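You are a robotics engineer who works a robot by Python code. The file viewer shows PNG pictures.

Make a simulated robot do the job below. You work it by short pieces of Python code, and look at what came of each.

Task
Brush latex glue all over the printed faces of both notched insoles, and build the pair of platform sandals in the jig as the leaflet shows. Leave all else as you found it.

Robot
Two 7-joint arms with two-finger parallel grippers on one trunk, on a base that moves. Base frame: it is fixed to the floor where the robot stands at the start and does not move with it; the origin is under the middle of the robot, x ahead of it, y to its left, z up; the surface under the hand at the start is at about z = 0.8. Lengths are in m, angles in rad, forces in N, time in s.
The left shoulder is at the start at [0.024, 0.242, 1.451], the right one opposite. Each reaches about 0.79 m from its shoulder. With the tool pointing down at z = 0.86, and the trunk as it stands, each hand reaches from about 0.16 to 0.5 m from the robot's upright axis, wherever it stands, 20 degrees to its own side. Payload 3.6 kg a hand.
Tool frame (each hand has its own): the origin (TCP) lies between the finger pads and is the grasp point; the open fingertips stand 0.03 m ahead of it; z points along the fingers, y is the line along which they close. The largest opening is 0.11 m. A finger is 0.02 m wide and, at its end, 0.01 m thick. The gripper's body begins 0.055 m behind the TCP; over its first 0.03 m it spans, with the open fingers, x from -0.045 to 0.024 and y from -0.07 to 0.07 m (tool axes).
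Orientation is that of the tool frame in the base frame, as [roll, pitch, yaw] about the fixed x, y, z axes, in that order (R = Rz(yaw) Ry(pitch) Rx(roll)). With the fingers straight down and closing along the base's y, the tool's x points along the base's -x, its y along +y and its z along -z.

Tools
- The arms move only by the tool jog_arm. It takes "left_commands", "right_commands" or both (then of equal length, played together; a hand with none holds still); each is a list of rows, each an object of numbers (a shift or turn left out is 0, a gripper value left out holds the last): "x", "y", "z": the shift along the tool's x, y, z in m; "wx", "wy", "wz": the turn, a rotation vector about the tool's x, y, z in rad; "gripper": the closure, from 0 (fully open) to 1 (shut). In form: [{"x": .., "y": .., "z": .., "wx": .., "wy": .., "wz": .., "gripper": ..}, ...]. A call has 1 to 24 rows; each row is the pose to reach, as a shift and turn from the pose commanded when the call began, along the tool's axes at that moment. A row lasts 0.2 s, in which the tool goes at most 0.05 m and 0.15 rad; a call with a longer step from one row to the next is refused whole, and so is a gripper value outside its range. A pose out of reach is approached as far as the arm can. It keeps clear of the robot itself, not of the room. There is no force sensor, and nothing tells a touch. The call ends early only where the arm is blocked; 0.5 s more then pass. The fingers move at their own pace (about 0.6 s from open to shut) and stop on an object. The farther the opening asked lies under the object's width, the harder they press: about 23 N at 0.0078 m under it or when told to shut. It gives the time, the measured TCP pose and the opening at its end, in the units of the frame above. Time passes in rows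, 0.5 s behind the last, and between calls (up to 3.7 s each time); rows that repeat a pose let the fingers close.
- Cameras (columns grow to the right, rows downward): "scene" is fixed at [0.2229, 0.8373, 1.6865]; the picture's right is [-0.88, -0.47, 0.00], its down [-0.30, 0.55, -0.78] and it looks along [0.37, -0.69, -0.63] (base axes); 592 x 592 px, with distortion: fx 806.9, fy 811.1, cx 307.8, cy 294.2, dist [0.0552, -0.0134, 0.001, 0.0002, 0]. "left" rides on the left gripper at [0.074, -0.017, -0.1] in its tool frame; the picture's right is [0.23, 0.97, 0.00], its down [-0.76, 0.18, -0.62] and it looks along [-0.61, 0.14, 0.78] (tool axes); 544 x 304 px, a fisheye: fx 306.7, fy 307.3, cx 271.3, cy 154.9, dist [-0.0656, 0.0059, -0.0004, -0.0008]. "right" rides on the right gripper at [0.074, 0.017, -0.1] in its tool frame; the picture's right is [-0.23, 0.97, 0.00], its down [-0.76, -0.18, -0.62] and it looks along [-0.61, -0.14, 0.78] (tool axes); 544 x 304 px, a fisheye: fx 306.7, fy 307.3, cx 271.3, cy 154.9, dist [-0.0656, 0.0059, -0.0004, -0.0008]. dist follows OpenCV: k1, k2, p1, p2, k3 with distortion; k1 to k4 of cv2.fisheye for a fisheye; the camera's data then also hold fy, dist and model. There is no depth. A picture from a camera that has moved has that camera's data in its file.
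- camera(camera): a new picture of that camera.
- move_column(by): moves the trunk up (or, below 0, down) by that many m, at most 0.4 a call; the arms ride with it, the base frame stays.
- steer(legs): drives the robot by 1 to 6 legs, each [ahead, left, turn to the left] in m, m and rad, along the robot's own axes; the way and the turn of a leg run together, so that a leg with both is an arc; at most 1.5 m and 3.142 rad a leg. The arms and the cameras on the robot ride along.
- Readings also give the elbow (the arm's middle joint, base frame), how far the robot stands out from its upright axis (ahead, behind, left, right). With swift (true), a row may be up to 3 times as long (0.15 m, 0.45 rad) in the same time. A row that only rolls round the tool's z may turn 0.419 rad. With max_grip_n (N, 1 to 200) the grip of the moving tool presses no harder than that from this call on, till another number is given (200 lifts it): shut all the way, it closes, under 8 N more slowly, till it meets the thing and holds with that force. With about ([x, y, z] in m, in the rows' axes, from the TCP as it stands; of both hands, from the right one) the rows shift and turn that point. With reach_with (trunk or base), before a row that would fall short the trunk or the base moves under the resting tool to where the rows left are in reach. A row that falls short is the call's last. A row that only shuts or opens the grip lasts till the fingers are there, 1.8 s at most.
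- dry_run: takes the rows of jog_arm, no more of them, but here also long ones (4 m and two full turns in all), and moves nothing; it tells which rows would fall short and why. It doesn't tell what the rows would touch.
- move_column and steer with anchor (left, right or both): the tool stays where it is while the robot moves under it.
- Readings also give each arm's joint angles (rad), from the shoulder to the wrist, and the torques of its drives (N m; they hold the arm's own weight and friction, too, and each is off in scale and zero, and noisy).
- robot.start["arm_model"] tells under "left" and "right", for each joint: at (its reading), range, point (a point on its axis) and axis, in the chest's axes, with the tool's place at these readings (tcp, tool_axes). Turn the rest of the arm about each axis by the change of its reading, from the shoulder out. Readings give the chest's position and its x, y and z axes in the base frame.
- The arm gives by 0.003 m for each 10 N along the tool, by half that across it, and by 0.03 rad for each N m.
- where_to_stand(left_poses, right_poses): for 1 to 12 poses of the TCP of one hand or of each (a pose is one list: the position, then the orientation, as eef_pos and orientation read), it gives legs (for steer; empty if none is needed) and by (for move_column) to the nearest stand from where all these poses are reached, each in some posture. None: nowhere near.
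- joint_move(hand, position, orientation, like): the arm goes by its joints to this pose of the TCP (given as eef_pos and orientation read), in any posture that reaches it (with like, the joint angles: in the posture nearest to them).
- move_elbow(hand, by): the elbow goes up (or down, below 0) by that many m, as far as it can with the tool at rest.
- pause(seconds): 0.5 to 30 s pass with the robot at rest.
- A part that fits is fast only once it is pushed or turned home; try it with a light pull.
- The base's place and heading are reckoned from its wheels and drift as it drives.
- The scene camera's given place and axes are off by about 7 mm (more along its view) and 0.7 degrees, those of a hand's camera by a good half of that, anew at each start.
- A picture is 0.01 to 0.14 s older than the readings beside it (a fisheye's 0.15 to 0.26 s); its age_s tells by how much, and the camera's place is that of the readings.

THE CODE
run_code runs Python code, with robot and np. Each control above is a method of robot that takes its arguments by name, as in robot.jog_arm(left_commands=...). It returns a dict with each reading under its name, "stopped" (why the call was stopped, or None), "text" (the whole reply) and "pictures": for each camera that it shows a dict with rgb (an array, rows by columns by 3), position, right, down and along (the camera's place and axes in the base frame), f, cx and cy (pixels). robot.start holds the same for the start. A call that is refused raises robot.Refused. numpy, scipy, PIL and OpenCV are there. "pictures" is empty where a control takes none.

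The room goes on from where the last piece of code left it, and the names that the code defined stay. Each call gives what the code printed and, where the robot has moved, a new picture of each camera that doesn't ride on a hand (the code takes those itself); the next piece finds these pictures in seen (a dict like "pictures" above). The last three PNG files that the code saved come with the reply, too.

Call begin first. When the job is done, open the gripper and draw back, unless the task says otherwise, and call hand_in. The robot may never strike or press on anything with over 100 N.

Request:
begin()

```text
The code runs in /workdir/runs/start0.
clock: 0.0
left_eef_pos: [0.4072, 0.0579, 1.0321]
left_orientation: [-3.141, 0.0, 3.141]
left_gripper_width: 0.1098
left_joint angles: [0.36, -0.133, -0.45, 1.484, 0.915, -2.353, 1.354]
left_joint torques: [13.16, -5.83, 0.11, 4.86, 0.1, -0.02, 0.06]
left_elbow: [0.1554, 0.1897, 1.1699]
right_eef_pos: [0.4458, -0.3265, 1.0732]
right_orientation: [3.141, -0.001, 3.142]
right_gripper_width: 0.1097
right_joint angles: [0.475, -0.096, 0.386, 1.553, 1.861, 2.536, 1.717]
right_joint torques: [14.39, 2.21, -2.04, 7.56, -0.01, -0.15, -0.07]
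right_elbow: [0.187, -0.2216, 1.1863]
trunk travel left (down, up): [-0.565, 0.198]
robot x, y, heading: [0.0044, 0.0005, 0.002]
stands out: [0.496, 0.27, 0.302, 0.397]
chest position: [0.0049, -0.0006, 1.4512]
chest axes: [[0.9999, 0.0, -0.0124], [0.0, 1.0, 0.0001], [0.0124, -0.0001, 0.9999]]
at 0 s; pictures: scene
```

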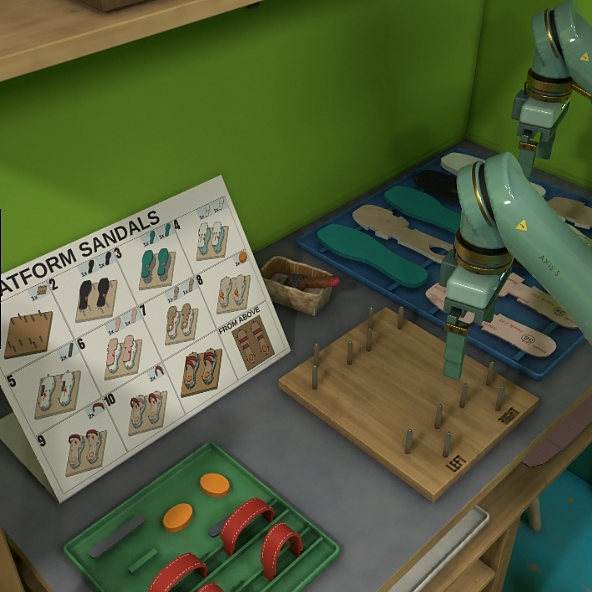

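```python
from PIL import Image
import cv2, json
print({k:v for k,v in robot.start.items() if k not in('pictures','text')})
def save(p,name,s=1):
    im=Image.fromarray(p['rgb'])
    if s!=1: im=im.resize((int(im.width*s),int(im.height*s)),Image.LANCZOS)
    im.save(name)
r=robot.camera(camera='scene'); print({k:v for k,v in r['pictures']['scene'].items() if k!='rgb'})
save(r['pictures']['scene'],'s.png',2.5)
for c in('left','right'):
    r=robot.camera(camera=c); print({k:v for k,v in r['pictures'][c].items() if k!='rgb'})
    save(r['pictures'][c],c+'.png',2)
print(r['text'])
```

```text
{'stopped': None, 'clock': 0.0, 'left_eef_pos': [0.4072, 0.0579, 1.0321], 'left_orientation': [-3.141, 0.0, 3.141], 'left_gripper_width': 0.1098, 'left_joint angles': [0.36, -0.133, -0.45, 1.484, 0.915, -2.353, 1.354], 'left_joint torques': [13.16, -5.83, 0.11, 4.86, 0.1, -0.02, 0.06], 'left_elbow': [0.1554, 0.1897, 1.1699], 'right_eef_pos': [0.4458, -0.3265, 1.0732], 'right_orientation': [3.141, -0.001, 3.142], 'right_gripper_width': 0.1097, 'right_joint angles': [0.475, -0.096, 0.386, 1.553, 1.861, 2.536, 1.717], 'right_joint torques': [14.39, 2.21, -2.04, 7.56, -0.01, -0.15, -0.07], 'right_elbow': [0.187, -0.2216, 1.1863], 'trunk travel left (down, up)': [-0.565, 0.198], 'robot x, y, heading': [0.0044, 0.0005, 0.002], 'stands out': [0.496, 0.27, 0.302, 0.397], 'chest position': [0.0049, -0.0006, 1.4512], 'chest axes': [[0.9999, 0.0, -0.0124], [0.0, 1.0, 0.0001], [0.0124, -0.0001, 0.9999]], 'arm_model': {'left': {'at': [0.35936, -0.13282, -0.45012, 1.48301, 0.91385, -2.3527, 1.3542], 'range': [[-1.15192, 2.96706], [-0.40143, 2.56563], [-2.56563, 2.56563], [0.03491, 2.51327], [-2.86234, 2.86234], [-2.86234, 2.86234], [-3.00197, 3.00197]], 'point': [[0.0195, 0.1738, 0.0002], [0.0195,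 0.2418, 0.0002], [0.0521, 0.2294, -0.0866], [0.1523, 0.1879, -0.2784], [0.2387, 0.1445, -0.2797], [0.4051, 0.0581, -0.2233], [0.4058, 0.0581, -0.2783]], 'axis': [[0.0, -1.0, 0.0001], [0.936, 0.0, 0.352], [-0.3489, 0.1325, 0.9277], [-0.4492, -0.8925, -0.0414], [-0.8499, 0.4412, -0.2882], [-0.8515, -0.1867, 0.49], [-0.012, -0.0004, 0.9999]], 'slides': [False, False, False, False, False, False, False], 'tcp': [0.4074, 0.0582, -0.4133], 'tool_axes': [[-0.9999, -0.0004, -0.0119], [-0.0004, 1.0, 0.0004], [0.012, 0.0004, -0.9999]]}, 'right': {'at': [0.4756, -0.09529, 0.38554, 1.55282, 1.86122, 2.53544, 1.71775], 'range': [[-1.15192, 2.96706], [-0.40143, 2.56563], [-2.56563, 2.56563], [0.03491, 2.51327], [-2.86234, 2.86234], [-2.86234, 2.86234], [-3.00197, 3.00197]], 'point': [[0.0195, -0.1736, 0.0003], [0.0195, -0.2416, 0.0003], [0.0622, -0.2327, -0.0825], [0.1863, -0.2228, -0.2643], [0.2773, -0.2542, -0.2556], [0.4434, -0.3272, -0.1818], [0.4441, -0.3271, -0.2368]], 'axis': [[0.0, -1.0, 0.0001], [-0.8889, 0.0, -0.4582], [0.4561, 0.0951, -0.8848], [-0.2938, -0.9224, -0.2506], [0.8481, -0.3725, 0.3767], [0.8628, 0.1269, -0.4893], [0.0126, 0.0001, -0.9999]], 'slides': [False, False, False, False, False, False, False], 'tcp': [0.4458, -0.3271, -0.3718], 'tool_axes': [[-0.9999, -0.0001, -0.0126], [-0.0001, 1.0, 0.0001], [0.0126, 0.0001, -0.9999]]}}}
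{'position': array([0.2229, 0.8373, 1.6865]), 'right': array([-0.8815, -0.4722,  0.    ]), 'down': array([-0.2962,  0.5529, -0.7789]), 'along': array([ 0.3678, -0.6866, -0.6272]), 'f': 806.9, 'cx': 307.8, 'cy': 294.2, 'fy': 811.1, 'dist': array([ 0.0552, -0.0134,  0.001 ,  0.0002,  0.    ]), 'model': 'radial', 'age_s': 0.104}
{'position': array([0.3338, 0.0399, 1.1323]), 'right': array([-2.274e-01,  9.737e-01,  2.000e-04]), 'down': array([0.7613, 0.1777, 0.6236]), 'along': array([ 0.6072,  0.142 , -0.7818]), 'f': 306.7, 'cx': 271.3, 'cy': 154.9, 'fy': 307.3, 'dist': array([-0.0656,  0.0059, -0.0004, -0.0008]), 'model': 'fisheye', 'age_s': 0.16}
{'position': array([ 0.372 , -0.3105,  1.1736]), 'right': array([2.264e-01, 9.741e-01, 4.000e-04]), 'down': array([ 0.7625, -0.1775,  0.6221]), 'along': array([ 0.6061, -0.1405, -0.7829]), 'f': 306.7, 'cx': 271.3, 'cy': 154.9, 'fy': 307.3, 'dist': array([-0.0656,  0.0059, -0.0004, -0.0008]), 'model': 'fisheye', 'age_s': 0.2}
taken
at 0 s; pictures: s.png, left.png, right.png
```

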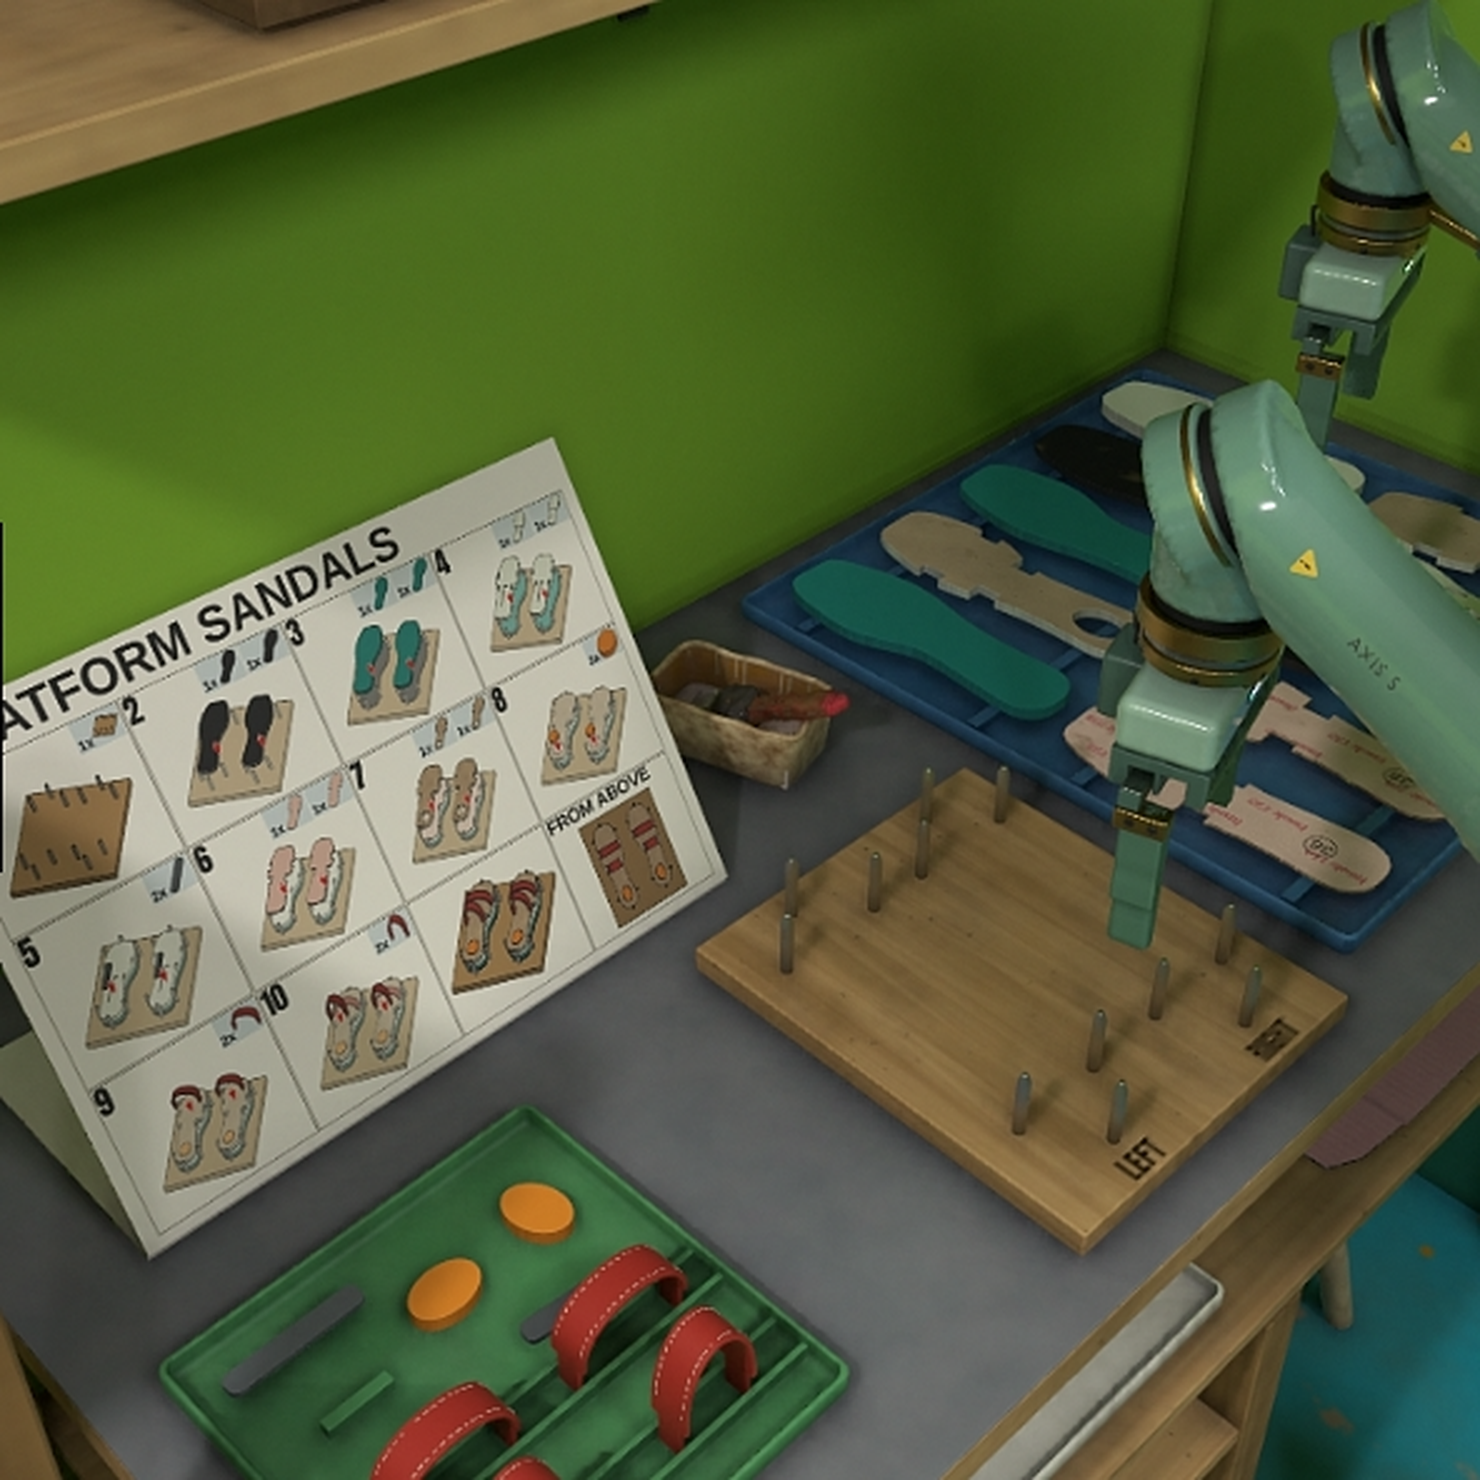

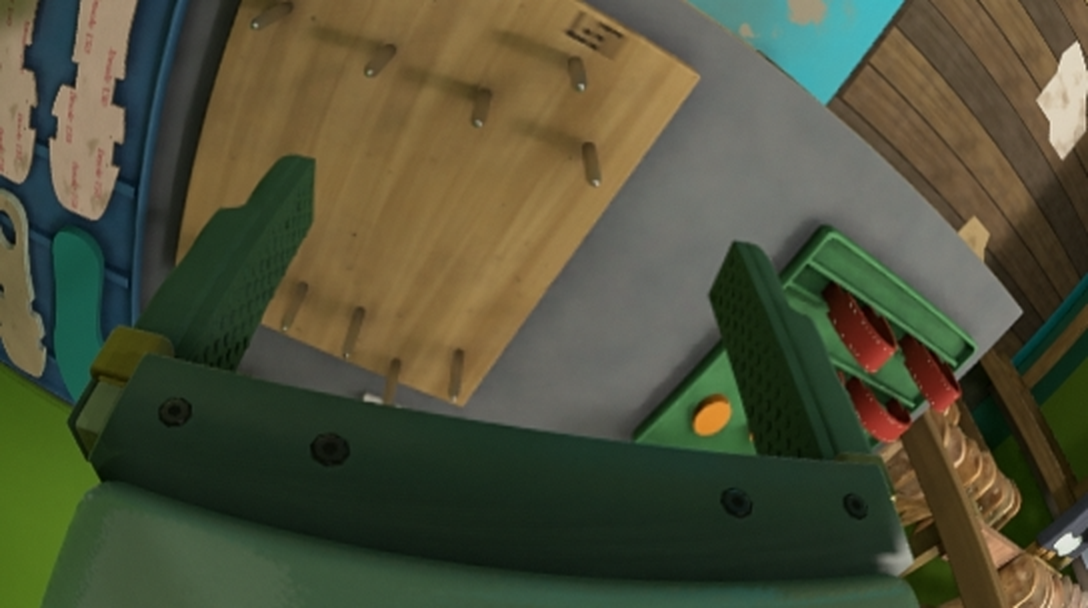

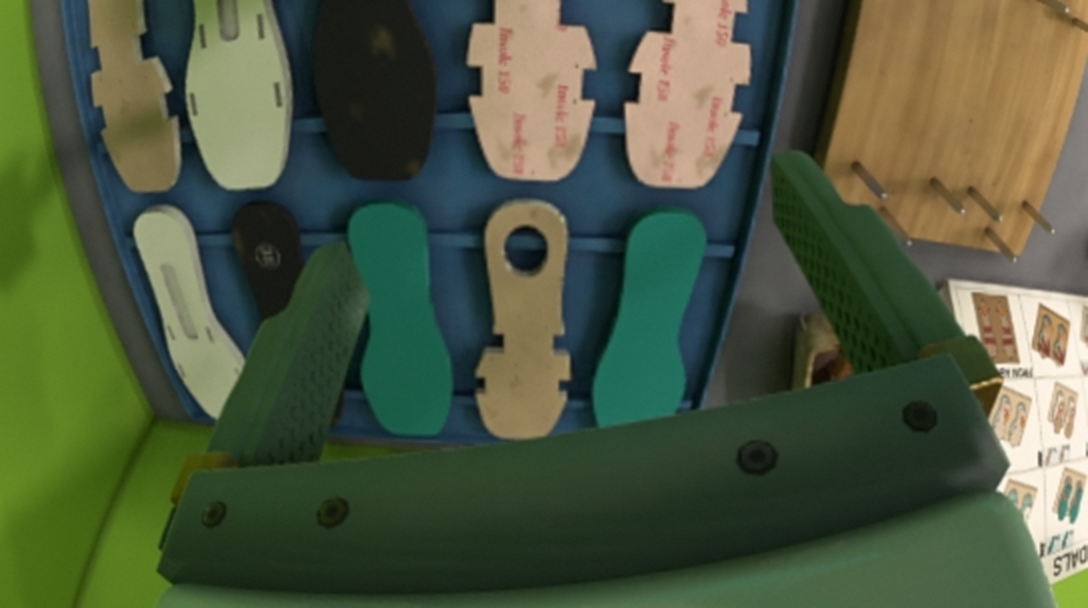

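```python
from scipy.spatial.transform import Rotation as Rot
import time
def K(p): return np.array([[p['f'],0,p['cx']],[0,p.get('fy',p['f']),p['cy']],[0,0,1.]])
def Rc(p):
    M=np.array([p['right'],p['down'],p['along']]).T
    u,s,vt=np.linalg.svd(M); return u@vt
def rays(p,uv):
    uv=np.array(uv,float).reshape(-1,1,2)
    if p['model']=='fisheye': n=cv2.fisheye.undistortPoints(uv,K(p),np.array(p['dist'],float))
    else: n=cv2.undistortPoints(uv,K(p),np.array(p['dist'],float))
    n=n.reshape(-1,2); d=np.c_[n,np.ones(len(n))]@Rc(p).T
    return d/np.linalg.norm(d,axis=1)[:,None]
def onz(p,uv,z):
    d=rays(p,uv); o=np.array(p['position']); t=(z-o[2])/d[:,2]
    return o+d*t[:,None]
def proj(p,P):
    P=np.array(P,float).reshape(-1,3); q=(P-p['position'])@Rc(p)
    if p['model']=='fisheye':
        r=np.hypot(q[:,0],q[:,1]); th=np.arctan2(r,q[:,2]); k=p['dist']
        td=th*(1+k[0]*th**2+k[1]*th**4+k[2]*th**6+k[3]*th**8); s=td/np.maximum(r,1e-9)
        return np.c_[p['f']*q[:,0]*s+p['cx'],p['fy']*q[:,1]*s+p['cy']]
    x=q[:,0]/q[:,2];y=q[:,1]/q[:,2];r2=x*x+y*y;k1,k2,p1,p2,k3=p['dist']
    s=1+k1*r2+k2*r2**2+k3*r2**3
    return np.c_[p['f']*(x*s+2*p1*x*y+p2*(r2+2*x*x))+p['cx'],p['fy']*(y*s+p1*(r2+2*y*y)+2*p2*x*y)+p['cy']]
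def tri(obs):
    A=np.zeros((3,3));b=np.zeros(3)
    for p,uv in obs:
        d=rays(p,uv)[0];M=np.eye(3)-np.outer(d,d);A+=M;b+=M@p['position']
    X=np.linalg.solve(A,b)
    return X,[np.round(proj(p,X)[0]-uv,1) for p,uv in obs]
def cam(c): return robot.camera(camera=c)['pictures'][c]
S0=cam('scene');L0=cam('left');R0=cam('right')
np.set_printoptions(precision=4,suppress=True,linewidth=160)
for n,uv in dict(leafBL=(150,1258),leafBR=(727,878),jigNL=(1083,1255),jigFL=(697,970),jigNR=(1347,1015),pot=(785,790),trayG1=(520,1115),trayG2=(850,1385),trayG3=(160,1380),blue1=(745,610),blue2=(1350,950),blue3=(1140,375),corner=(1165,348),edge=(975,1478),edge2=(1478,965)).items():
    print(n,onz(S0,np.array(uv)/2.5,0.8))
# jig corner top
print(tri([(S0,np.array((1083,1238))/2.5),(L0,np.array((700,72))/2)]))
print(tri([(S0,np.array((697,950))/2.5),(L0,np.array((464,404))/2)]))
print(tri([(S0,np.array((1024,1073))/2.5),(L0,np.array((595,183))/2)]))
print(tri([(S0,np.array((537,1210))/2.5),(L0,np.array((711,414))/2)]))
```

```text
leafBL [[0.8245 0.4062 0.8   ]]
leafBR [[0.6981 0.0081 0.8   ]]
jigNL [[0.3905 0.1729 0.8   ]]
jigFL [[0.6744 0.0885 0.8   ]]
jigNR [[ 0.3151 -0.063   0.8   ]]
pot [[ 0.7058 -0.0864  0.8   ]]
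trayG1 [[0.7063 0.2346 0.8   ]]
trayG2 [[0.4646 0.301  0.8   ]]
trayG3 [[0.7701 0.4596 0.8   ]]
blue1 [[ 0.8305 -0.2575  0.8   ]]
blue2 [[ 0.3283 -0.1174  0.8   ]]
blue3 [[ 0.6922 -0.7414  0.8   ]]
corner [[ 0.6895 -0.7994  0.8   ]]
edge [[0.3897 0.3175 0.8   ]]
edge2 [[ 0.2568 -0.1417  0.8   ]]
(array([0.4017, 0.1521, 0.787 ]), [array([-3.1, -1.8]), array([ 1. , -3.6])])
(array([0.692 , 0.0637, 0.7976]), [array([-1.9, -4.9]), array([ 2.7, -4.2])])
(array([0.4628, 0.1012, 0.8396]), [array([-3.9, -3.7]), array([ 2.5, -6.3])])
(array([0.6746, 0.2727, 0.7862]), [array([-2.3, -3.9]), array([ 1.6, -3.1])])
at 0 s; pictures: none, as the robot has not moved
```

```python
ST={k:v for k,v in robot.start.items()}
def upd(r):
    for k,v in r.items():
        if k!='pictures': ST[k]=v
    return r
def pose(h): return np.array(ST[h+'_eef_pos'],float),Rot.from_euler('xyz',ST[h+'_orientation'])
CMD={h:pose(h) for h in('left','right')}
def down(yaw=0,pitch=0,roll=0):
    # fingers down, camera looking toward azimuth yaw (deg); pitch>0 tips the fingers forward; roll about the forward axis
    return Rot.from_euler('z',yaw,degrees=True)*Rot.from_euler('x',roll,degrees=True)*Rot.from_euler('y',-pitch,degrees=True)*Rot.from_matrix(np.diag([-1.,1,-1]))
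def rel(h,p,R,base=None):
    p0,R0_=base or CMD[h]
    d=R0_.inv().apply(np.array(p)-p0); w=(R0_.inv()*R).as_rotvec()
    return dict(x=float(d[0]),y=float(d[1]),z=float(d[2]),wx=float(w[0]),wy=float(w[1]),wz=float(w[2]))
def interp(a,b,step=0.04,ang=0.13):
    (p0,Ra),(p1,Rb)=a,b
    w=(Ra.inv()*Rb).as_rotvec()
    n=max(1,int(np.ceil(max(np.linalg.norm(p1-p0)/step,np.linalg.norm(w)/ang)-1e-9)))
    return [(p0+(p1-p0)*i/n,Ra*Rot.from_rotvec(w*i/n)) for i in range(1,n+1)]
def err(h):
    p,R=pose(h);pc,Rq=CMD[h]
    return p-pc,np.degrees((R*Rq.inv()).as_rotvec())
def play(h,pts,grip=None,verbose=True,**kw):
    for i in range(0,len(pts),24):
        ch=pts[i:i+24]; rows=[rel(h,p,R) for p,R in ch]
        if grip is not None:
            for r_ in rows: r_['gripper']=float(grip)
        r=upd(robot.jog_arm(**{h+'_commands':rows},**kw))
        CMD[h]=ch[-1]
        e,a=err(h)
        if r['stopped'] or np.linalg.norm(e)>0.006 or np.linalg.norm(a)>2:
            print('!!',h,'stopped:',r['stopped'],'err',e,a); print(r['text'][:700])
            if r['stopped']:
                CMD[h]=pose(h); return False
    if verbose: print(h,'at',pose(h)[0],'err',np.round(e*1000,1),np.round(a,2),'w',ST[h+'_gripper_width'],'t',ST['clock'])
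    return True
def go(h,p=None,R=None,step=0.04,ang=0.13,grip=None,verbose=True,**kw):
    p=CMD[h][0] if p is None else np.array(p,float); R=CMD[h][1] if R is None else R
    return play(h,interp(CMD[h],(p,R),step,ang),grip,verbose,**kw)
def dry(h,poses):
    return robot.dry_run(**{h+'_commands':[rel(h,p,R) for p,R in poses]})['text']
def resync():
    for h in CMD: CMD[h]=pose(h)
print(dry('left',[([0.56,0.2,1.03],down(-16,25))]))
print(dry('left',[([0.66,0.2,0.98],down(-16,25))]))
print(dry('right',[([0.7,-0.45,0.82],down(-16,0))]))
def pl(p,R): return list(map(float,p))+list(map(float,R.as_euler('xyz')))
print(robot.where_to_stand(right_poses=[pl([0.7,-0.3,0.82],down(-16,0))])['text'])
```

```text
every row is in reach
left hand would fall short: row 1 (row 1: the arm is stretched; short by 0.043 m and 0.07 rad; the last pose is in reach with the trunk moved by -0.15 m; with reach_with the robot looks for a place from which the rows are in reach)
right hand would fall short: row 1 (row 1: the arm is stretched; short by 0.238 m and 0.175 rad; the last pose is in reach with the trunk moved by -0.55 m; with reach_with the robot looks for a place from which the rows are in reach)
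legs: [[0.075, 0.075, 0.0], [0.0, 0.0, 0.262]]
by: -0.4
at 0 s; pictures: scene
```

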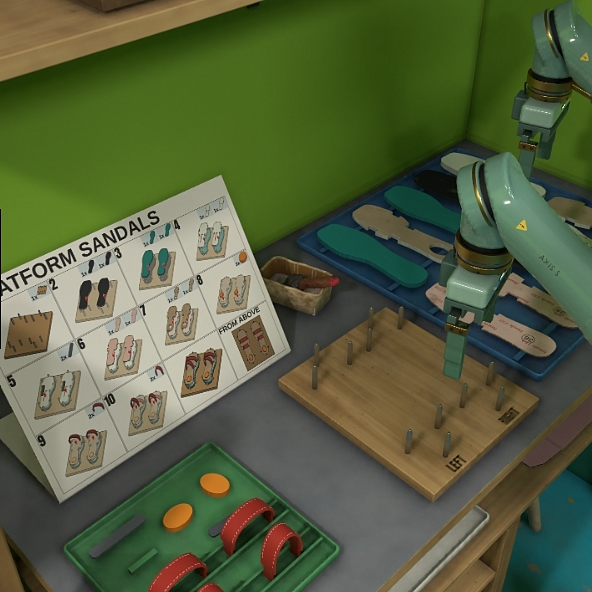

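```python
def undist(p,name=None,f=520,size=(1200,760),flip=True):
    # pinhole view along the camera's axis
    W,H=size; u,v=np.meshgrid(np.arange(W),np.arange(H))
    s=-1 if flip else 1
    q=np.stack([s*(u-W/2)/f,s*(v-H/2)/f,np.ones_like(u,float)],-1).reshape(-1,3)
    uv=proj(p,q@Rc(p).T+p['position']).reshape(H,W,2).astype(np.float32)
    im=cv2.remap(p['rgb'],uv[...,0],uv[...,1],cv2.INTER_CUBIC)
    if name: Image.fromarray(im).save(name)
    return im
def savef(p,name,s=2.5):
    Image.fromarray(p['rgb'][::-1,::-1]).resize((int(544*s),int(304*s)),Image.LANCZOS).save(name)
go('left',[0.58,0.22,1.0],down(-16,25))
L1=cam('left');savef(L1,'l.png')
```

```text
left at [0.5803 0.2208 1.0035] err [0.3 0.8 3.5] [ 0.02 -0.05  0.11] w 0.1098 t 1.9
at 2 s; pictures: scene, l.png
```

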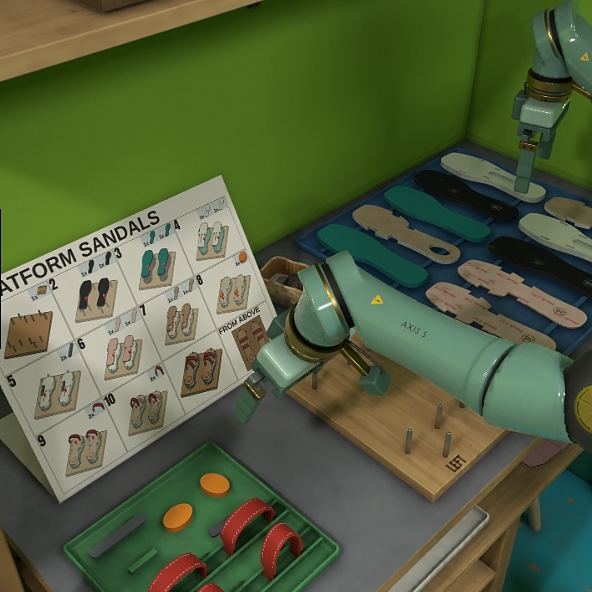

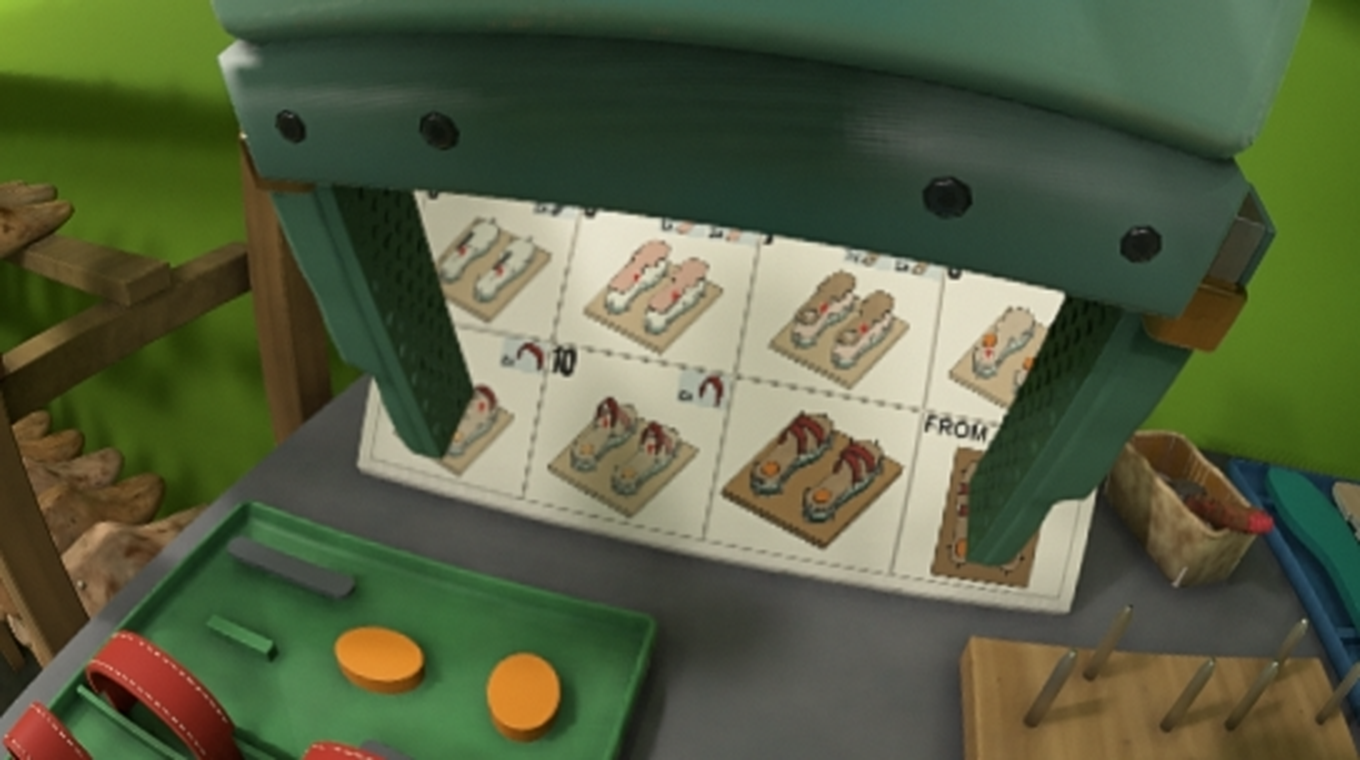

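```python
S1=cam('scene')
Image.fromarray(S1['rgb'][130:400,280:592]).resize((1404,1215),Image.LANCZOS).save('s.png')
r=upd(robot.move_column(by=-0.12,anchor='both'));print(r['text'])
```

```text
clock: 3.9
left_eef_pos: [0.5806, 0.2207, 1.0033]
left_orientation: [3.141, 0.438, 2.863]
left_gripper_width: 0.1098
left_joint angles: [0.649, 0.314, -0.447, 1.335, 0.967, -1.618, 0.546]
left_joint torques: [17.67, 1.86, 3.24, 4.43, -0.05, 0.34, -0.02]
left_elbow: [0.2286, 0.3261, 1.1359]
right_eef_pos: [0.4468, -0.3275, 1.0731]
right_orientation: [3.14, -0.001, 3.142]
right_gripper_width: 0.1097
right_joint angles: [0.726, -0.332, 0.651, 1.726, 1.15, 2.833, 1.103]
right_joint torques: [15.11, 1.7, -4.95, 5.33, -0.02, -0.14, -0.02]
right_elbow: [0.2443, -0.1573, 1.1515]
right hand out of reach, approached as far as the arm can: row 1
trunk travel left (down, up): [-0.479, 0.284]
robot x, y, heading: [0.0044, 0.0005, 0.002]
stands out: [0.618, 0.27, 0.397, 0.398]
chest position: [0.0118, -0.0016, 1.3675]
chest axes: [[0.9994, 0.0, -0.0344], [0.0, 1.0, 0.0001], [0.0344, -0.0001, 0.9994]]
at 4 s; pictures: scene, s.png
```

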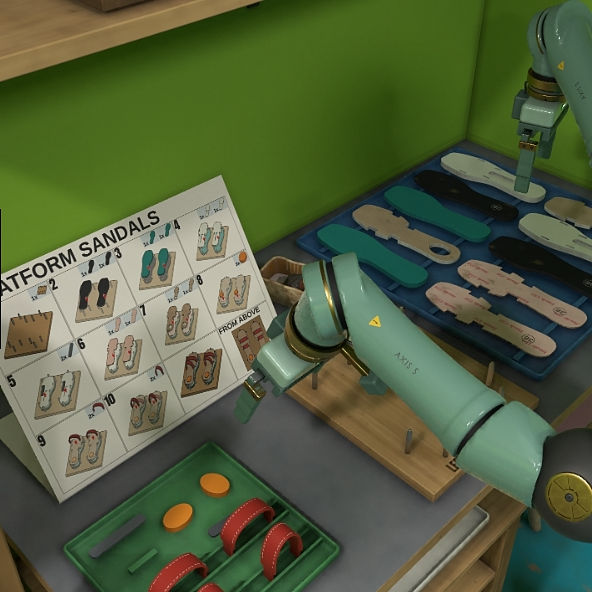

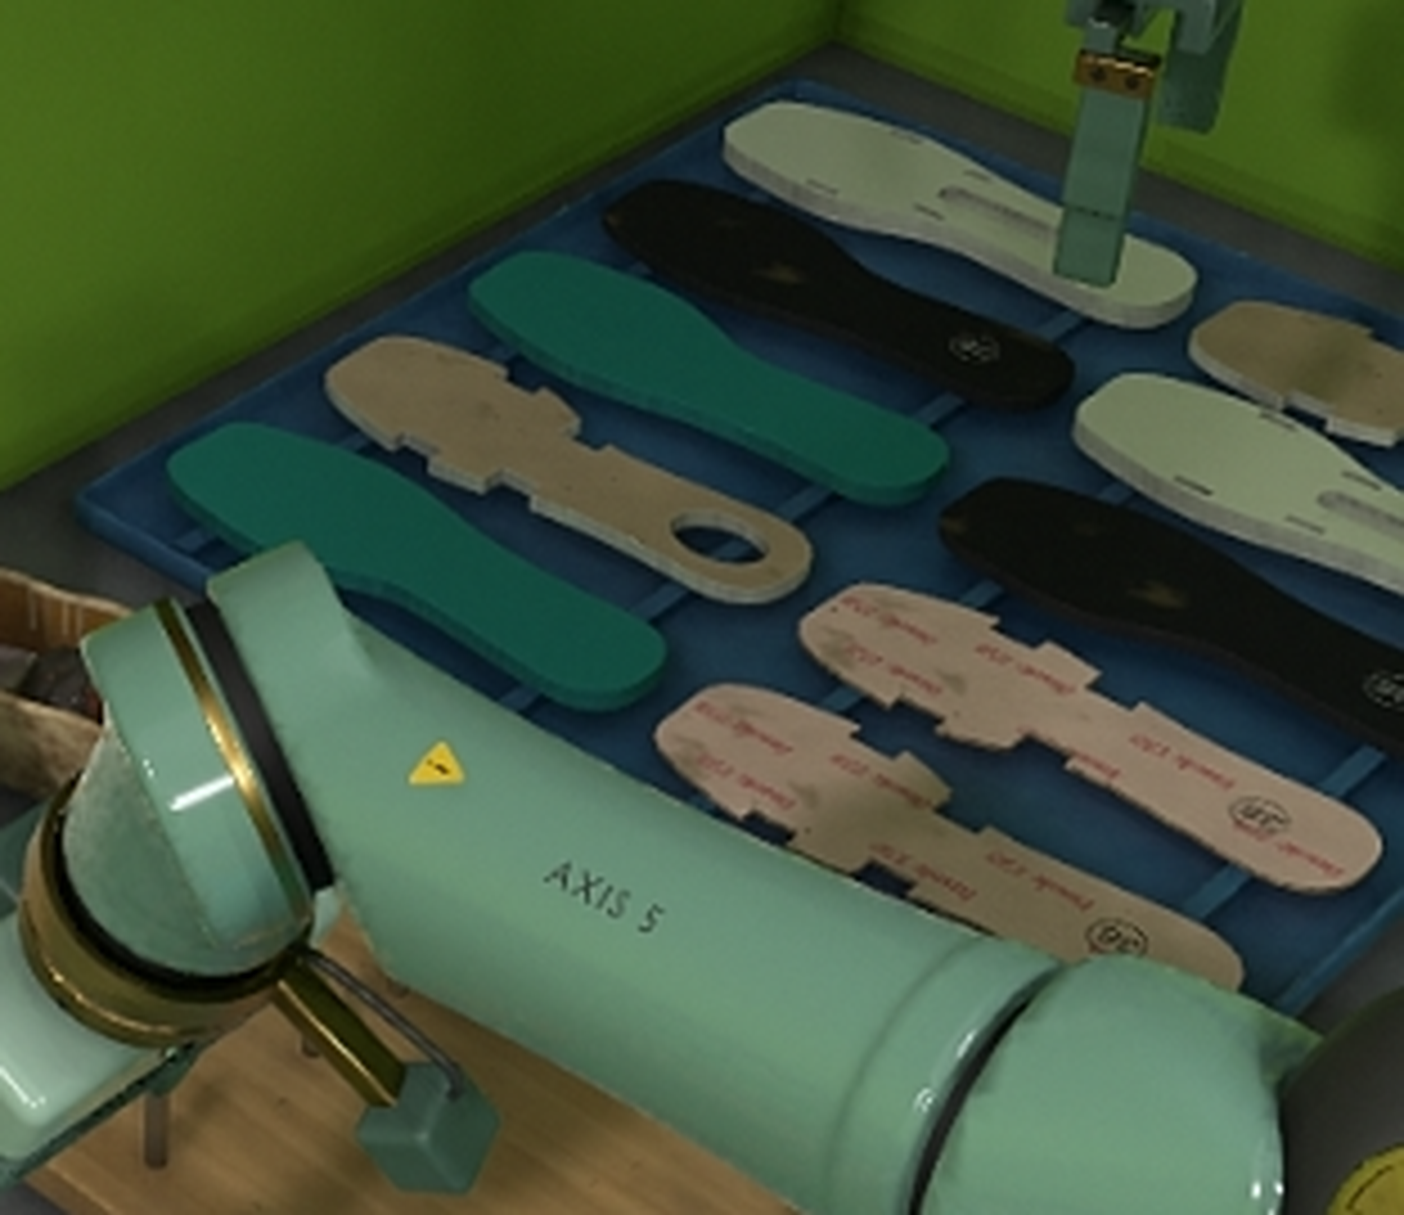

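```python
from scipy.optimize import least_squares
AM=robot.start['arm_model']
def chest():
    return np.array(ST['chest position']),np.array(ST['chest axes']).T
def fk(h,q,ch=None,pts=False):
    m=AM[h];R=np.eye(3);t=np.zeros(3);P=[]
    for i in range(7):
        a=np.array(m['axis'][i]);a=a/np.linalg.norm(a);p=np.array(m['point'][i])
        P.append(R@p+t)
        Ri=Rot.from_rotvec(a*(q[i]-m['at'][i])).as_matrix()
        t=t+R@(p-Ri@p);R=R@Ri
    c,C=ch or chest()
    pos=c+C@(R@np.array(m['tcp'])+t);Rt=Rot.from_matrix(C@R@np.array(m['tool_axes']).T)
    if pts: return pos,Rt,np.array([c+C@x for x in P])
    return pos,Rt
for h in CMD:
    p,R,P=fk(h,ST[h+'_joint angles'],pts=True);print(p-pose(h)[0],(R*pose(h)[1].inv()).as_rotvec(),P)
print(tri([(S0,np.array((150,1255))/2.5),(L1,(543-360/2.5,303-467/2.5))]))
print(tri([(S0,np.array((727,878))/2.5),(L1,(543-1070/2.5,303-610/2.5))]))
print(tri([(S0,np.array((537,1210))/2.5),(L1,(543-523/2.5,303-690/2.5))]))
print(tri([(L0,np.array((711,414))/2),(L1,(543-523/2.5,303-690/2.5))]))
print(tri([(L0,np.array((464,404))/2),(L1,(543-972/2.5,303-640/2.5))]))
print(tri([(S0,np.array((838,703))/2.5),(L1,(543-1262/2.5,303-521/2.5))]))
print(tri([(S0,np.array((262,988))/2.5),(L1,(543-551/2.5,303-342/2.5))]))
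```

```text
[-0.0023 -0.0012 -0.0007] [-0.0011  0.001  -0.0011] [[0.0313 0.1722 1.367 ]
 [0.0313 0.2402 1.3671]
 [0.0826 0.2691 1.2944]
 [0.2262 0.3246 1.1367]
 [0.3209 0.3059 1.132 ]
 [0.5009 0.2418 1.1748]
 [0.5233 0.2353 1.1249]]
[-0.0017 -0.0012  0.0014] [-0.0007 -0.001   0.    ] [[ 0.0313 -0.1752  1.3671]
 [ 0.0313 -0.2432  1.3671]
 [ 0.0878 -0.2127  1.299 ]
 [ 0.241  -0.1582  1.1504]
 [ 0.3204 -0.2082  1.1737]
 [ 0.445  -0.3289  1.2645]
 [ 0.4451 -0.3288  1.2095]]
(array([0.8484, 0.3887, 0.7798]), [array([-1.9, -5.9]), array([ 2.5, -4.4])])
(array([0.6899, 0.0105, 0.8205]), [array([ 3.6, -7. ]), array([ 8.6, -4.5])])
(array([0.681 , 0.2665, 0.7796]), [array([-3.3, -5.8]), array([ 2.6, -7.1])])
(array([0.6705, 0.2626, 0.8023]), [array([-0.8,  1.6]), array([ 0.9, -2.5])])
(array([0.6823, 0.0593, 0.8189]), [array([-0.4,  1.1]), array([ 0.3, -1.5])])
(array([ 0.6583, -0.0738,  0.9018]), [array([ 1.9, -0.6]), array([2.1, 0.5])])
(array([0.8507, 0.2666, 0.8733]), [array([-0.1, -6.1]), array([ 3.9, -4.6])])
at 4 s; pictures: none, as the robot has not moved
```

```python
BL=onz(S0,np.array((150,1258))/2.5,0.8)[0];BR=onz(S0,np.array((727,878))/2.5,0.8)[0]
ux=(BR-BL)/np.linalg.norm(BR-BL)
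d=rays(S0,np.array((553,438))/2.5)[0];t=((BR-S0['position'])@ux)/(d@ux);TR=S0['position']+t*d
print(TR,TR-BR,np.linalg.norm(TR-BR),np.linalg.norm(BR-BL))
uy=(TR-BR)/np.linalg.norm(TR-BR);LN=np.cross(ux,uy);print(ux,uy,LN)
def rect(p,o,ax,ay,W,H,res=0.0005,name=None):
    # o = top-left corner, ax right, ay down
    u,v=np.meshgrid(np.arange(int(W/res)),np.arange(int(H/res)))
    P=np.array(o)+u[...,None]*res*np.array(ax)+v[...,None]*res*np.array(ay)
    uv=proj(p,P.reshape(-1,3)).reshape(*u.shape,2).astype(np.float32)
    im=cv2.remap(p['rgb'],uv[...,0],uv[...,1],cv2.INTER_CUBIC)
    if name: Image.fromarray(im).save(name)
    return im
_=rect(S0,BL+(TR-BR),ux,-uy,0.42,0.31,0.0003,'s.png')
```

```text
[ 0.8393 -0.0367  1.0611] [ 0.1412 -0.0448  0.2611] 0.3001670522991249 0.4176606005625637
[-0.3026 -0.9531  0.    ] [ 0.4702 -0.1493  0.8698] [-0.829   0.2632  0.4934]
at 4 s; pictures: s.png
```

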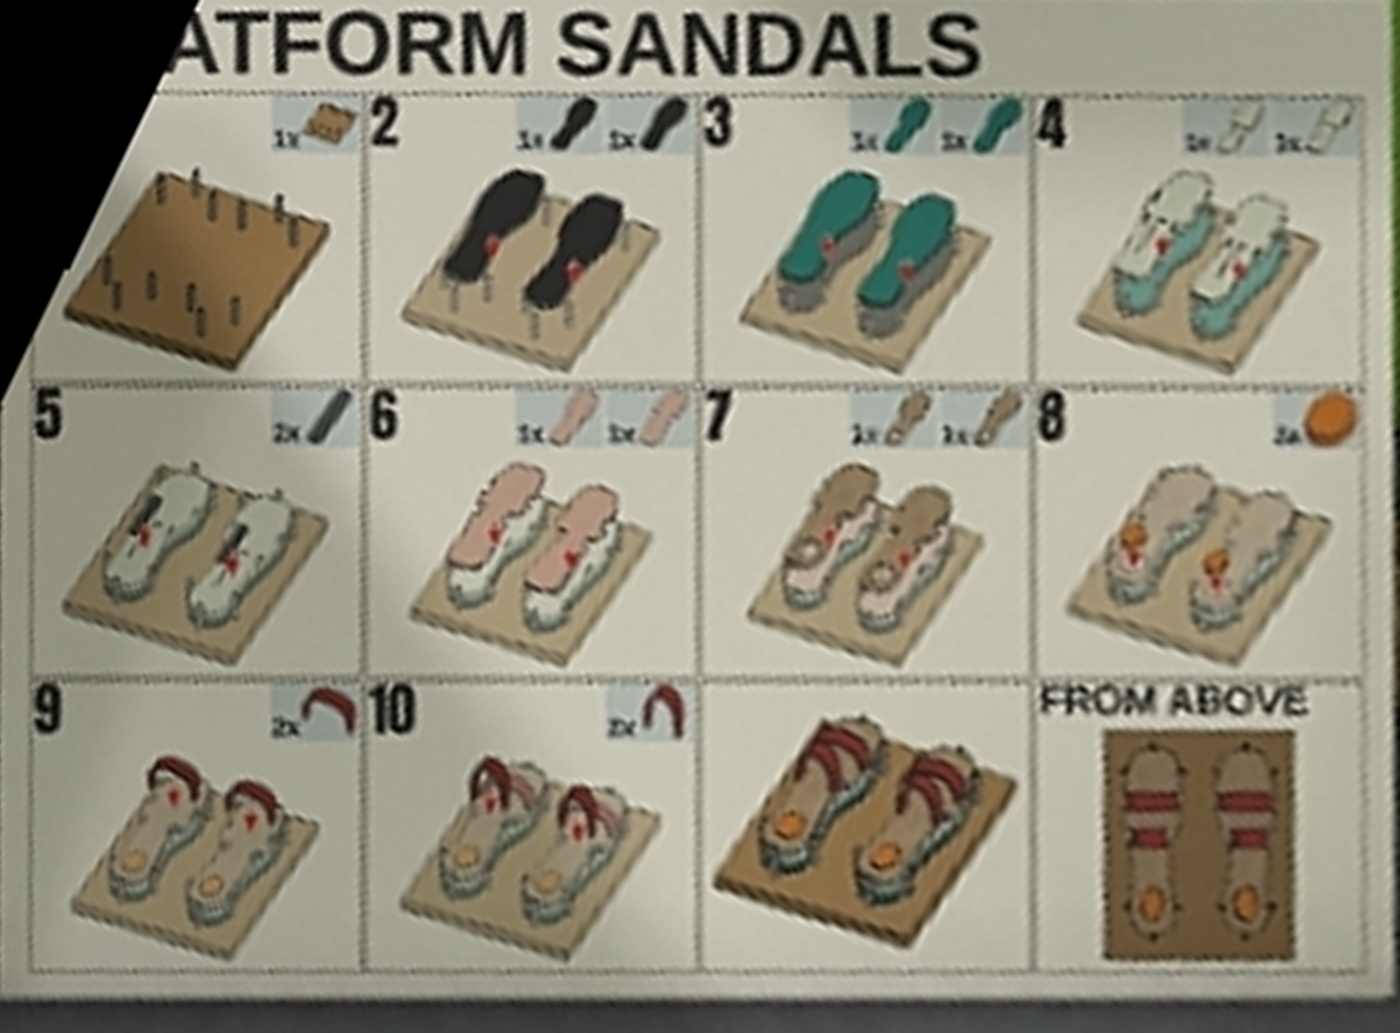

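```python
resync()
CAMT={'left':np.array([0.074,-0.017,-0.1]),'right':np.array([0.074,0.017,-0.1])}
def leafpose(u,v,d=0.19,pitch=32,yaw=-25):
    P=BL+u*ux+v*uy;R=down(yaw,pitch)
    dirv=R.apply([-np.sin(np.radians(28)),0.14,np.cos(np.radians(28))]);dirv/=np.linalg.norm(dirv)
    c=P-dirv*d;p=c-R.apply(CAMT['left'])
    tips=[p+R.apply([0,s*0.06,0.03]) for s in(-1,1)]
    print('tcp',p,'cam',c,'tip clear',[round((t-BL)@LN,3) for t in tips],[round(t[2],3) for t in tips])
    return p,R
for u,v in[(0.31,0.06),(0.11,0.06),(0.11,0.16),(0.31,0.16)]:
    print(dry('left',[leafpose(u,v,0.215,22)]))
```

```text
tcp [0.7018 0.1143 0.9241] cam [0.5985 0.1437 0.9891] tip clear [np.float64(0.069), np.float64(0.056)] [np.float64(0.896), np.float64(0.896)]
left hand would fall short: row 1 (row 1: the arm is stretched; short by 0.071 m and 0.052 rad; the last pose is in reach with the trunk moved by -0.25 m; with reach_with the robot looks for a place from which the rows are in reach)
tcp [0.7623 0.3049 0.9241] cam [0.659  0.3343 0.9891] tip clear [np.float64(0.069), np.float64(0.056)] [np.float64(0.896), np.float64(0.896)]
left hand would fall short: row 1 (row 1: the arm is stretched; short by 0.119 m and 0.087 rad; the last pose is in reach with the trunk moved by -0.4 m; with reach_with the robot looks for a place from which the rows are in reach)
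tcp [0.8093 0.29   1.011 ] cam [0.706  0.3194 1.076 ] tip clear [np.float64(0.069), np.float64(0.056)] [np.float64(0.983), np.float64(0.983)]
left hand would fall short: row 1 (row 1: the arm is stretched; short by 0.139 m and 0.105 rad; no clear posture reaches the last pose from here; it does with the base 0.1 m ahead and 0.0 to the left and the trunk moved by -0.3; with reach_with the robot looks for a place from which the rows are in reach)
tcp [0.7488 0.0994 1.011 ] cam [0.6455 0.1288 1.076 ] tip clear [np.float64(0.069), np.float64(0.056)] [np.float64(0.983), np.float64(0.983)]
left hand would fall short: row 1 (row 1: the arm is stretched; short by 0.093 m and 0.07 rad; the last pose is in reach with the trunk moved by -0.25 m; with reach_with the robot looks for a place from which the rows are in reach)
at 4 s; pictures: scene
```

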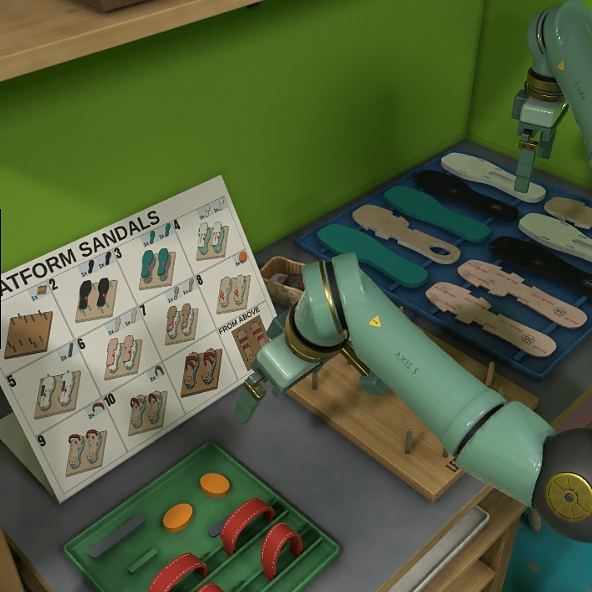

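```python
def info():
    print({k:ST[k] for k in ST if any(s in k for s in('joint angles','elbow','trunk','robot x','stands','chest'))})
def ik(h,p,R,q0,ch=None,w=0.002):
    rg=np.array(AM[h]['range']);q0=np.clip(q0,rg[:,0]+0.02,rg[:,1]-0.02)
    def f(q):
        a,b=fk(h,q,ch);return np.r_[a-p,0.3*(b*R.inv()).as_rotvec(),w*(q-q0)]
    s=least_squares(f,q0,bounds=(rg[:,0]+0.01,rg[:,1]-0.01))
    return s.x,np.linalg.norm(s.fun[:6])
go('right',[0.50,-0.28,1.0],down(-16,0))
r=upd(robot.move_elbow(hand='right',by=0.06));info()
go('left',[0.56,0.22,1.0],down(-16,15))
r=upd(robot.move_column(by=-0.12,anchor='both'));print(r['text'])
```

```text
right at [ 0.4992 -0.2786  1.0011] err [-0.8  1.4  1.1] [ 0.04 -0.19  0.21] w 0.1097 t 5.0
{'left_joint angles': [0.651, 0.316, -0.445, 1.34, 0.97, -1.627, 0.55], 'left_elbow': [0.2273, 0.329, 1.1347], 'right_joint angles': [0.698, -0.3, 0.552, 1.382, 1.733, 2.304, 2.107], 'right_elbow': [0.2391, -0.1656, 1.1396], 'trunk travel left (down, up)': [-0.479, 0.284], 'robot x, y, heading': [0.0044, 0.0005, 0.002], 'stands out': [0.618, 0.27, 0.397, 0.349], 'chest position': [0.0134, 0.0001, 1.3648], 'chest axes': [[0.9994, 0.0, -0.0353], [0.0, 1.0, 0.0003], [0.0353, -0.0003, 0.9994]]}
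left at [0.5604 0.2211 0.9993] err [ 0.4  1.1 -0.7] [ 0.19 -0.07 -0.14] w 0.1098 t 6.7
clock: 8.3
left_eef_pos: [0.5602, 0.221, 0.9997]
left_orientation: [3.14, 0.262, 2.859]
left_gripper_width: 0.1098
left_joint angles: [0.747, 0.297, -0.405, 1.459, 1.241, -2.149, 0.84]
left_joint torques: [18.13, 1.41, 3.42, 4.02, -0.01, 0.26, -0.07]
left_elbow: [0.2544, 0.322, 1.0904]
right_eef_pos: [0.5016, -0.2789, 1.0026]
right_orientation: [3.139, 0.005, 2.866]
right_gripper_width: 0.1097
right_joint angles: [0.801, -0.374, 0.597, 1.534, 1.405, 2.56, 1.805]
right_joint torques: [16.29, 0.57, -5.4, 5.49, 0.01, -0.26, 0.02]
right_elbow: [0.2606, -0.1428, 1.1055]
right hand out of reach, approached as far as the arm can: row 1
trunk travel left (down, up): [-0.419, 0.344]
robot x, y, heading: [0.0044, 0.0005, 0.002]
stands out: [0.594, 0.27, 0.392, 0.349]
chest position: [0.0224, -0.0005, 1.3063]
chest axes: [[0.9981, 0.0, -0.0616], [0.0, 1.0, 0.0], [0.0616, 0.0, 0.9981]]
at 8 s; pictures: scene
```

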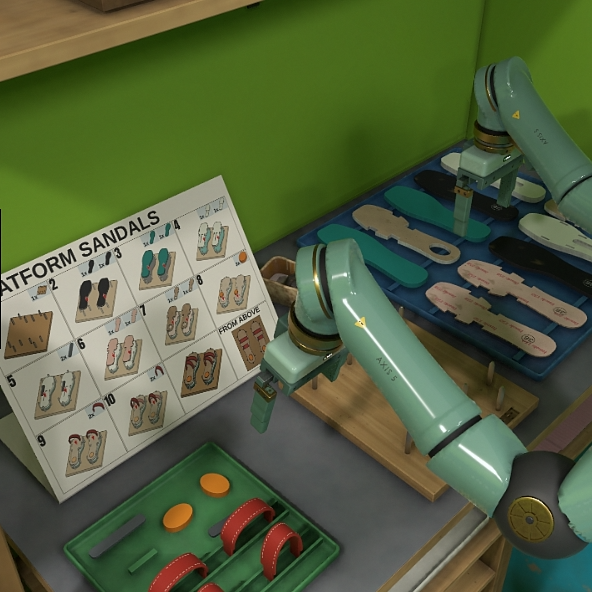

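```python
resync()
def ik2(h,p,R,q0,q2,ch=None):
    rg=np.array(AM[h]['range']);q0=np.clip(q0,rg[:,0]+0.02,rg[:,1]-0.02)
    def f(q):
        a,b=fk(h,q,ch);return np.r_[a-p,0.3*(b*R.inv()).as_rotvec(),0.05*(q[1]-q2)]
    s=least_squares(f,q0,bounds=(rg[:,0]+0.01,rg[:,1]-0.01))
    return s.x,np.linalg.norm(s.fun[:6])
for h in('right','left'):
    q=np.array(ST[h+'_joint angles']);p,R=CMD[h]
    for q2 in np.arange(-0.3,1.4,0.2):
        q,e=ik2(h,p,R,q,q2);print(h,np.round(q,2),round(e,4),fk(h,q,pts=True)[2][3])
```

```text
right [ 0.76 -0.3   0.49  1.53  1.41  2.7   1.77] 0.0 [ 0.2558 -0.1629  1.0906]
right [ 0.71 -0.2   0.36  1.52  1.43  2.85  1.74] 0.0022 [ 0.2506 -0.1896  1.0776]
right [ 0.7  -0.16  0.31  1.51  1.51  2.85  1.8 ] 0.0068 [ 0.2486 -0.2017  1.0734]
right [ 0.68  0.31 -0.24  1.53  2.3   2.85  2.37] 0.0003 [ 0.2394 -0.3313  1.0791]
right [ 0.76  0.49 -0.48  1.53  2.85  2.54  2.83] 0.0001 [ 0.2423 -0.3768  1.1056]
right [ 0.76  0.49 -0.48  1.53  2.85  2.54  2.83] 0.0015 [ 0.2418 -0.3779  1.1059]
right [ 0.76  0.5  -0.48  1.54  2.85  2.55  2.83] 0.003 [ 0.2413 -0.3791  1.1062]
right [ 0.75  0.5  -0.49  1.55  2.85  2.55  2.83] 0.0044 [ 0.2408 -0.3802  1.1065]
right [ 0.75  0.51 -0.49  1.55  2.85  2.55  2.84] 0.0058 [ 0.2403 -0.3813  1.1068]
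left [ 0.73 -0.3   0.35  1.46  0.45 -2.23  0.23] 0.0 [0.2506 0.1588 1.0867]
left [ 0.69 -0.1   0.1   1.46  0.78 -2.3   0.5 ] 0.0 [0.2471 0.213  1.0703]
left [ 0.69  0.1  -0.14  1.46  1.05 -2.27  0.7 ] 0.0 [0.2481 0.2683 1.071 ]
left [ 0.75  0.3  -0.4   1.46  1.24 -2.15  0.83] 0.0 [0.2536 0.3225 1.0891]
left [ 0.89  0.5  -0.75  1.46  1.41 -1.92  0.92] 0.0 [0.2648 0.3735 1.1292]
left [ 1.38  0.68 -1.57  1.46  1.64 -1.38  0.94] 0.0002 [0.294  0.4155 1.2399]
left [ 1.38  0.69 -1.57  1.47  1.64 -1.37  0.94] 0.002 [0.2927 0.4173 1.2401]
left [ 1.38  0.7  -1.57  1.48  1.64 -1.37  0.94] 0.0039 [0.2915 0.4192 1.2403]
left [ 1.38  0.7  -1.57  1.49  1.63 -1.37  0.94] 0.0057 [0.2902 0.421  1.2405]
at 8 s; pictures: none, as the robot has not moved
```

```python
def branches(h,p,R,q2,ch=None,n=30):
    rg=np.array(AM[h]['range']);out=[];rs=np.random.RandomState(0)
    for i in range(n):
        q0=rs.uniform(rg[:,0],rg[:,1]);q0[:4]=[0.8,q2,-0.5,1.3]
        q,e=ik2(h,p,R,q0,q2,ch)
        if e<1e-3 and not any(np.abs(q-o).max()<0.1 for o in out): out.append(q)
    return out
for q2 in(0.1,0.4,0.6):
    for q in branches('right',*CMD['right'],q2,n=15): print(np.round(q,2),fk('right',q,pts=True)[2][3])
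```

```text
[ 0.71  0.4  -0.35  1.53  1.73 -2.69  1.76] [ 0.2403 -0.3543  1.0904]
[ 0.71  0.4  -0.35  1.53  2.59  2.69  2.61] [ 0.2404 -0.3543  1.0904]
[ 0.84  0.6  -0.67  1.53  1.76 -2.34  1.68] [ 0.2463 -0.4033  1.131 ]
[ 0.76  0.49 -0.48  1.53  2.85  2.54  2.83] [ 0.242  -0.3773  1.1058]
[ 1.94  0.6  -2.47  1.53 -1.49  1.04 -2.46] [ 0.3039 -0.4033  1.3649]
[ 0.96  0.69 -0.89  1.53 -2.84  2.14 -2.99] [ 0.2523 -0.4233  1.1602]
at 8 s; pictures: none, as the robot has not moved
```

```python
YAW=-16.3
U=np.array([np.cos(np.radians(YAW)),np.sin(np.radians(YAW)),0]);V=np.array([-U[1],U[0],0]);Z=np.array([0,0,1.])
def B(u,v,z): return u*U+v*V+z*Z
def toB(p): p=np.array(p);return np.stack([p@U,p@V,p@Z],-1)
q0=np.array(ST['right_joint angles']);q1=np.array([0.84,0.6,-0.67,1.53,1.76,-2.34,1.68])
for t in np.linspace(0,1,9):
    p,R,P=fk('right',q0+(q1-q0)*t,pts=True);print(toB(p),toB(P[3]),toB(P[5]))
for z in(1.3,1.4,1.5): print(toB(onz(S0,[(0,68),(240,2)],z)))
```

```text
[ 0.5585 -0.1271  1.0017] [ 0.2893 -0.0647  1.1027] [ 0.5575 -0.1276  1.1917]
[ 0.6258 -0.2365  1.0782] [ 0.3068 -0.0939  1.0989] [ 0.5652 -0.1308  1.224 ]
[ 0.6879 -0.272   1.2129] [ 0.3216 -0.1242  1.0973] [ 0.5685 -0.1285  1.2484]
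[ 0.7178 -0.2116  1.341 ] [ 0.3337 -0.1555  1.0978] [ 0.569  -0.1227  1.2632]
[ 0.7077 -0.0873  1.3933] [ 0.3429 -0.1875  1.1005] [ 0.568  -0.1156  1.2678]
[0.6682 0.0296 1.3406] [ 0.3492 -0.22    1.1051] [ 0.5662 -0.1101  1.262 ]
[0.6188 0.07   1.2123] [ 0.3524 -0.2528  1.1118] [ 0.5643 -0.1088  1.2466]
[0.5784 0.0073 1.0777] [ 0.3525 -0.2855  1.1203] [ 0.562  -0.1141  1.223 ]
[ 0.5601 -0.1277  1.0031] [ 0.3495 -0.318   1.1309] [ 0.5587 -0.1279  1.1931]
[[0.8571 0.4771 1.3   ]
 [0.8252 0.1366 1.3   ]]
[[0.6299 0.5778 1.4   ]
 [0.6062 0.3254 1.4   ]]
[[0.4027 0.6785 1.5   ]
 [0.3873 0.5142 1.5   ]]
at 8 s; pictures: none, as the robot has not moved
```

```python
def D(yaw=0,pitch=0,roll=0): return down(YAW+yaw,pitch,roll)
print(dry('left',[(B(0.5,0.33,1.15),D(-10,75))]))
go('left',B(0.5,0.33,1.15),D(-10,75))
La=cam('left');savef(La,'a.png',2)
go('left',B(0.52,0.33,1.25),D(-10,90))
Lb=cam('left');savef(Lb,'b.png',2)
info()
```

```text
every row is in reach
left at [0.5737 0.1767 1.1494] err [ 1.2  0.3 -0.6] [-0.07  0.29  0.13] w 0.1098 t 10.6
left at [0.5938 0.1705 1.2499] err [ 2.1 -0.3 -0.1] [0.16 0.35 0.05] w 0.1098 t 11.8
{'left_joint angles': [0.592, 0.297, -0.188, 1.953, 0.841, -0.955, 0.206], 'left_elbow': [0.2169, 0.3299, 1.0622], 'right_joint angles': [0.803, -0.375, 0.599, 1.534, 1.4, 2.562, 1.801], 'right_elbow': [0.2626, -0.142, 1.1007], 'trunk travel left (down, up)': [-0.419, 0.344], 'robot x, y, heading': [0.0044, 0.0005, 0.002], 'stands out': [0.65, 0.27, 0.391, 0.349], 'chest position': [0.0236, 0.0006, 1.3049], 'chest axes': [[0.9981, 0.0, -0.0623], [0.0, 1.0, -0.0001], [0.0623, 0.0001, 0.9981]]}
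at 12 s; pictures: scene, a.png, b.png
```

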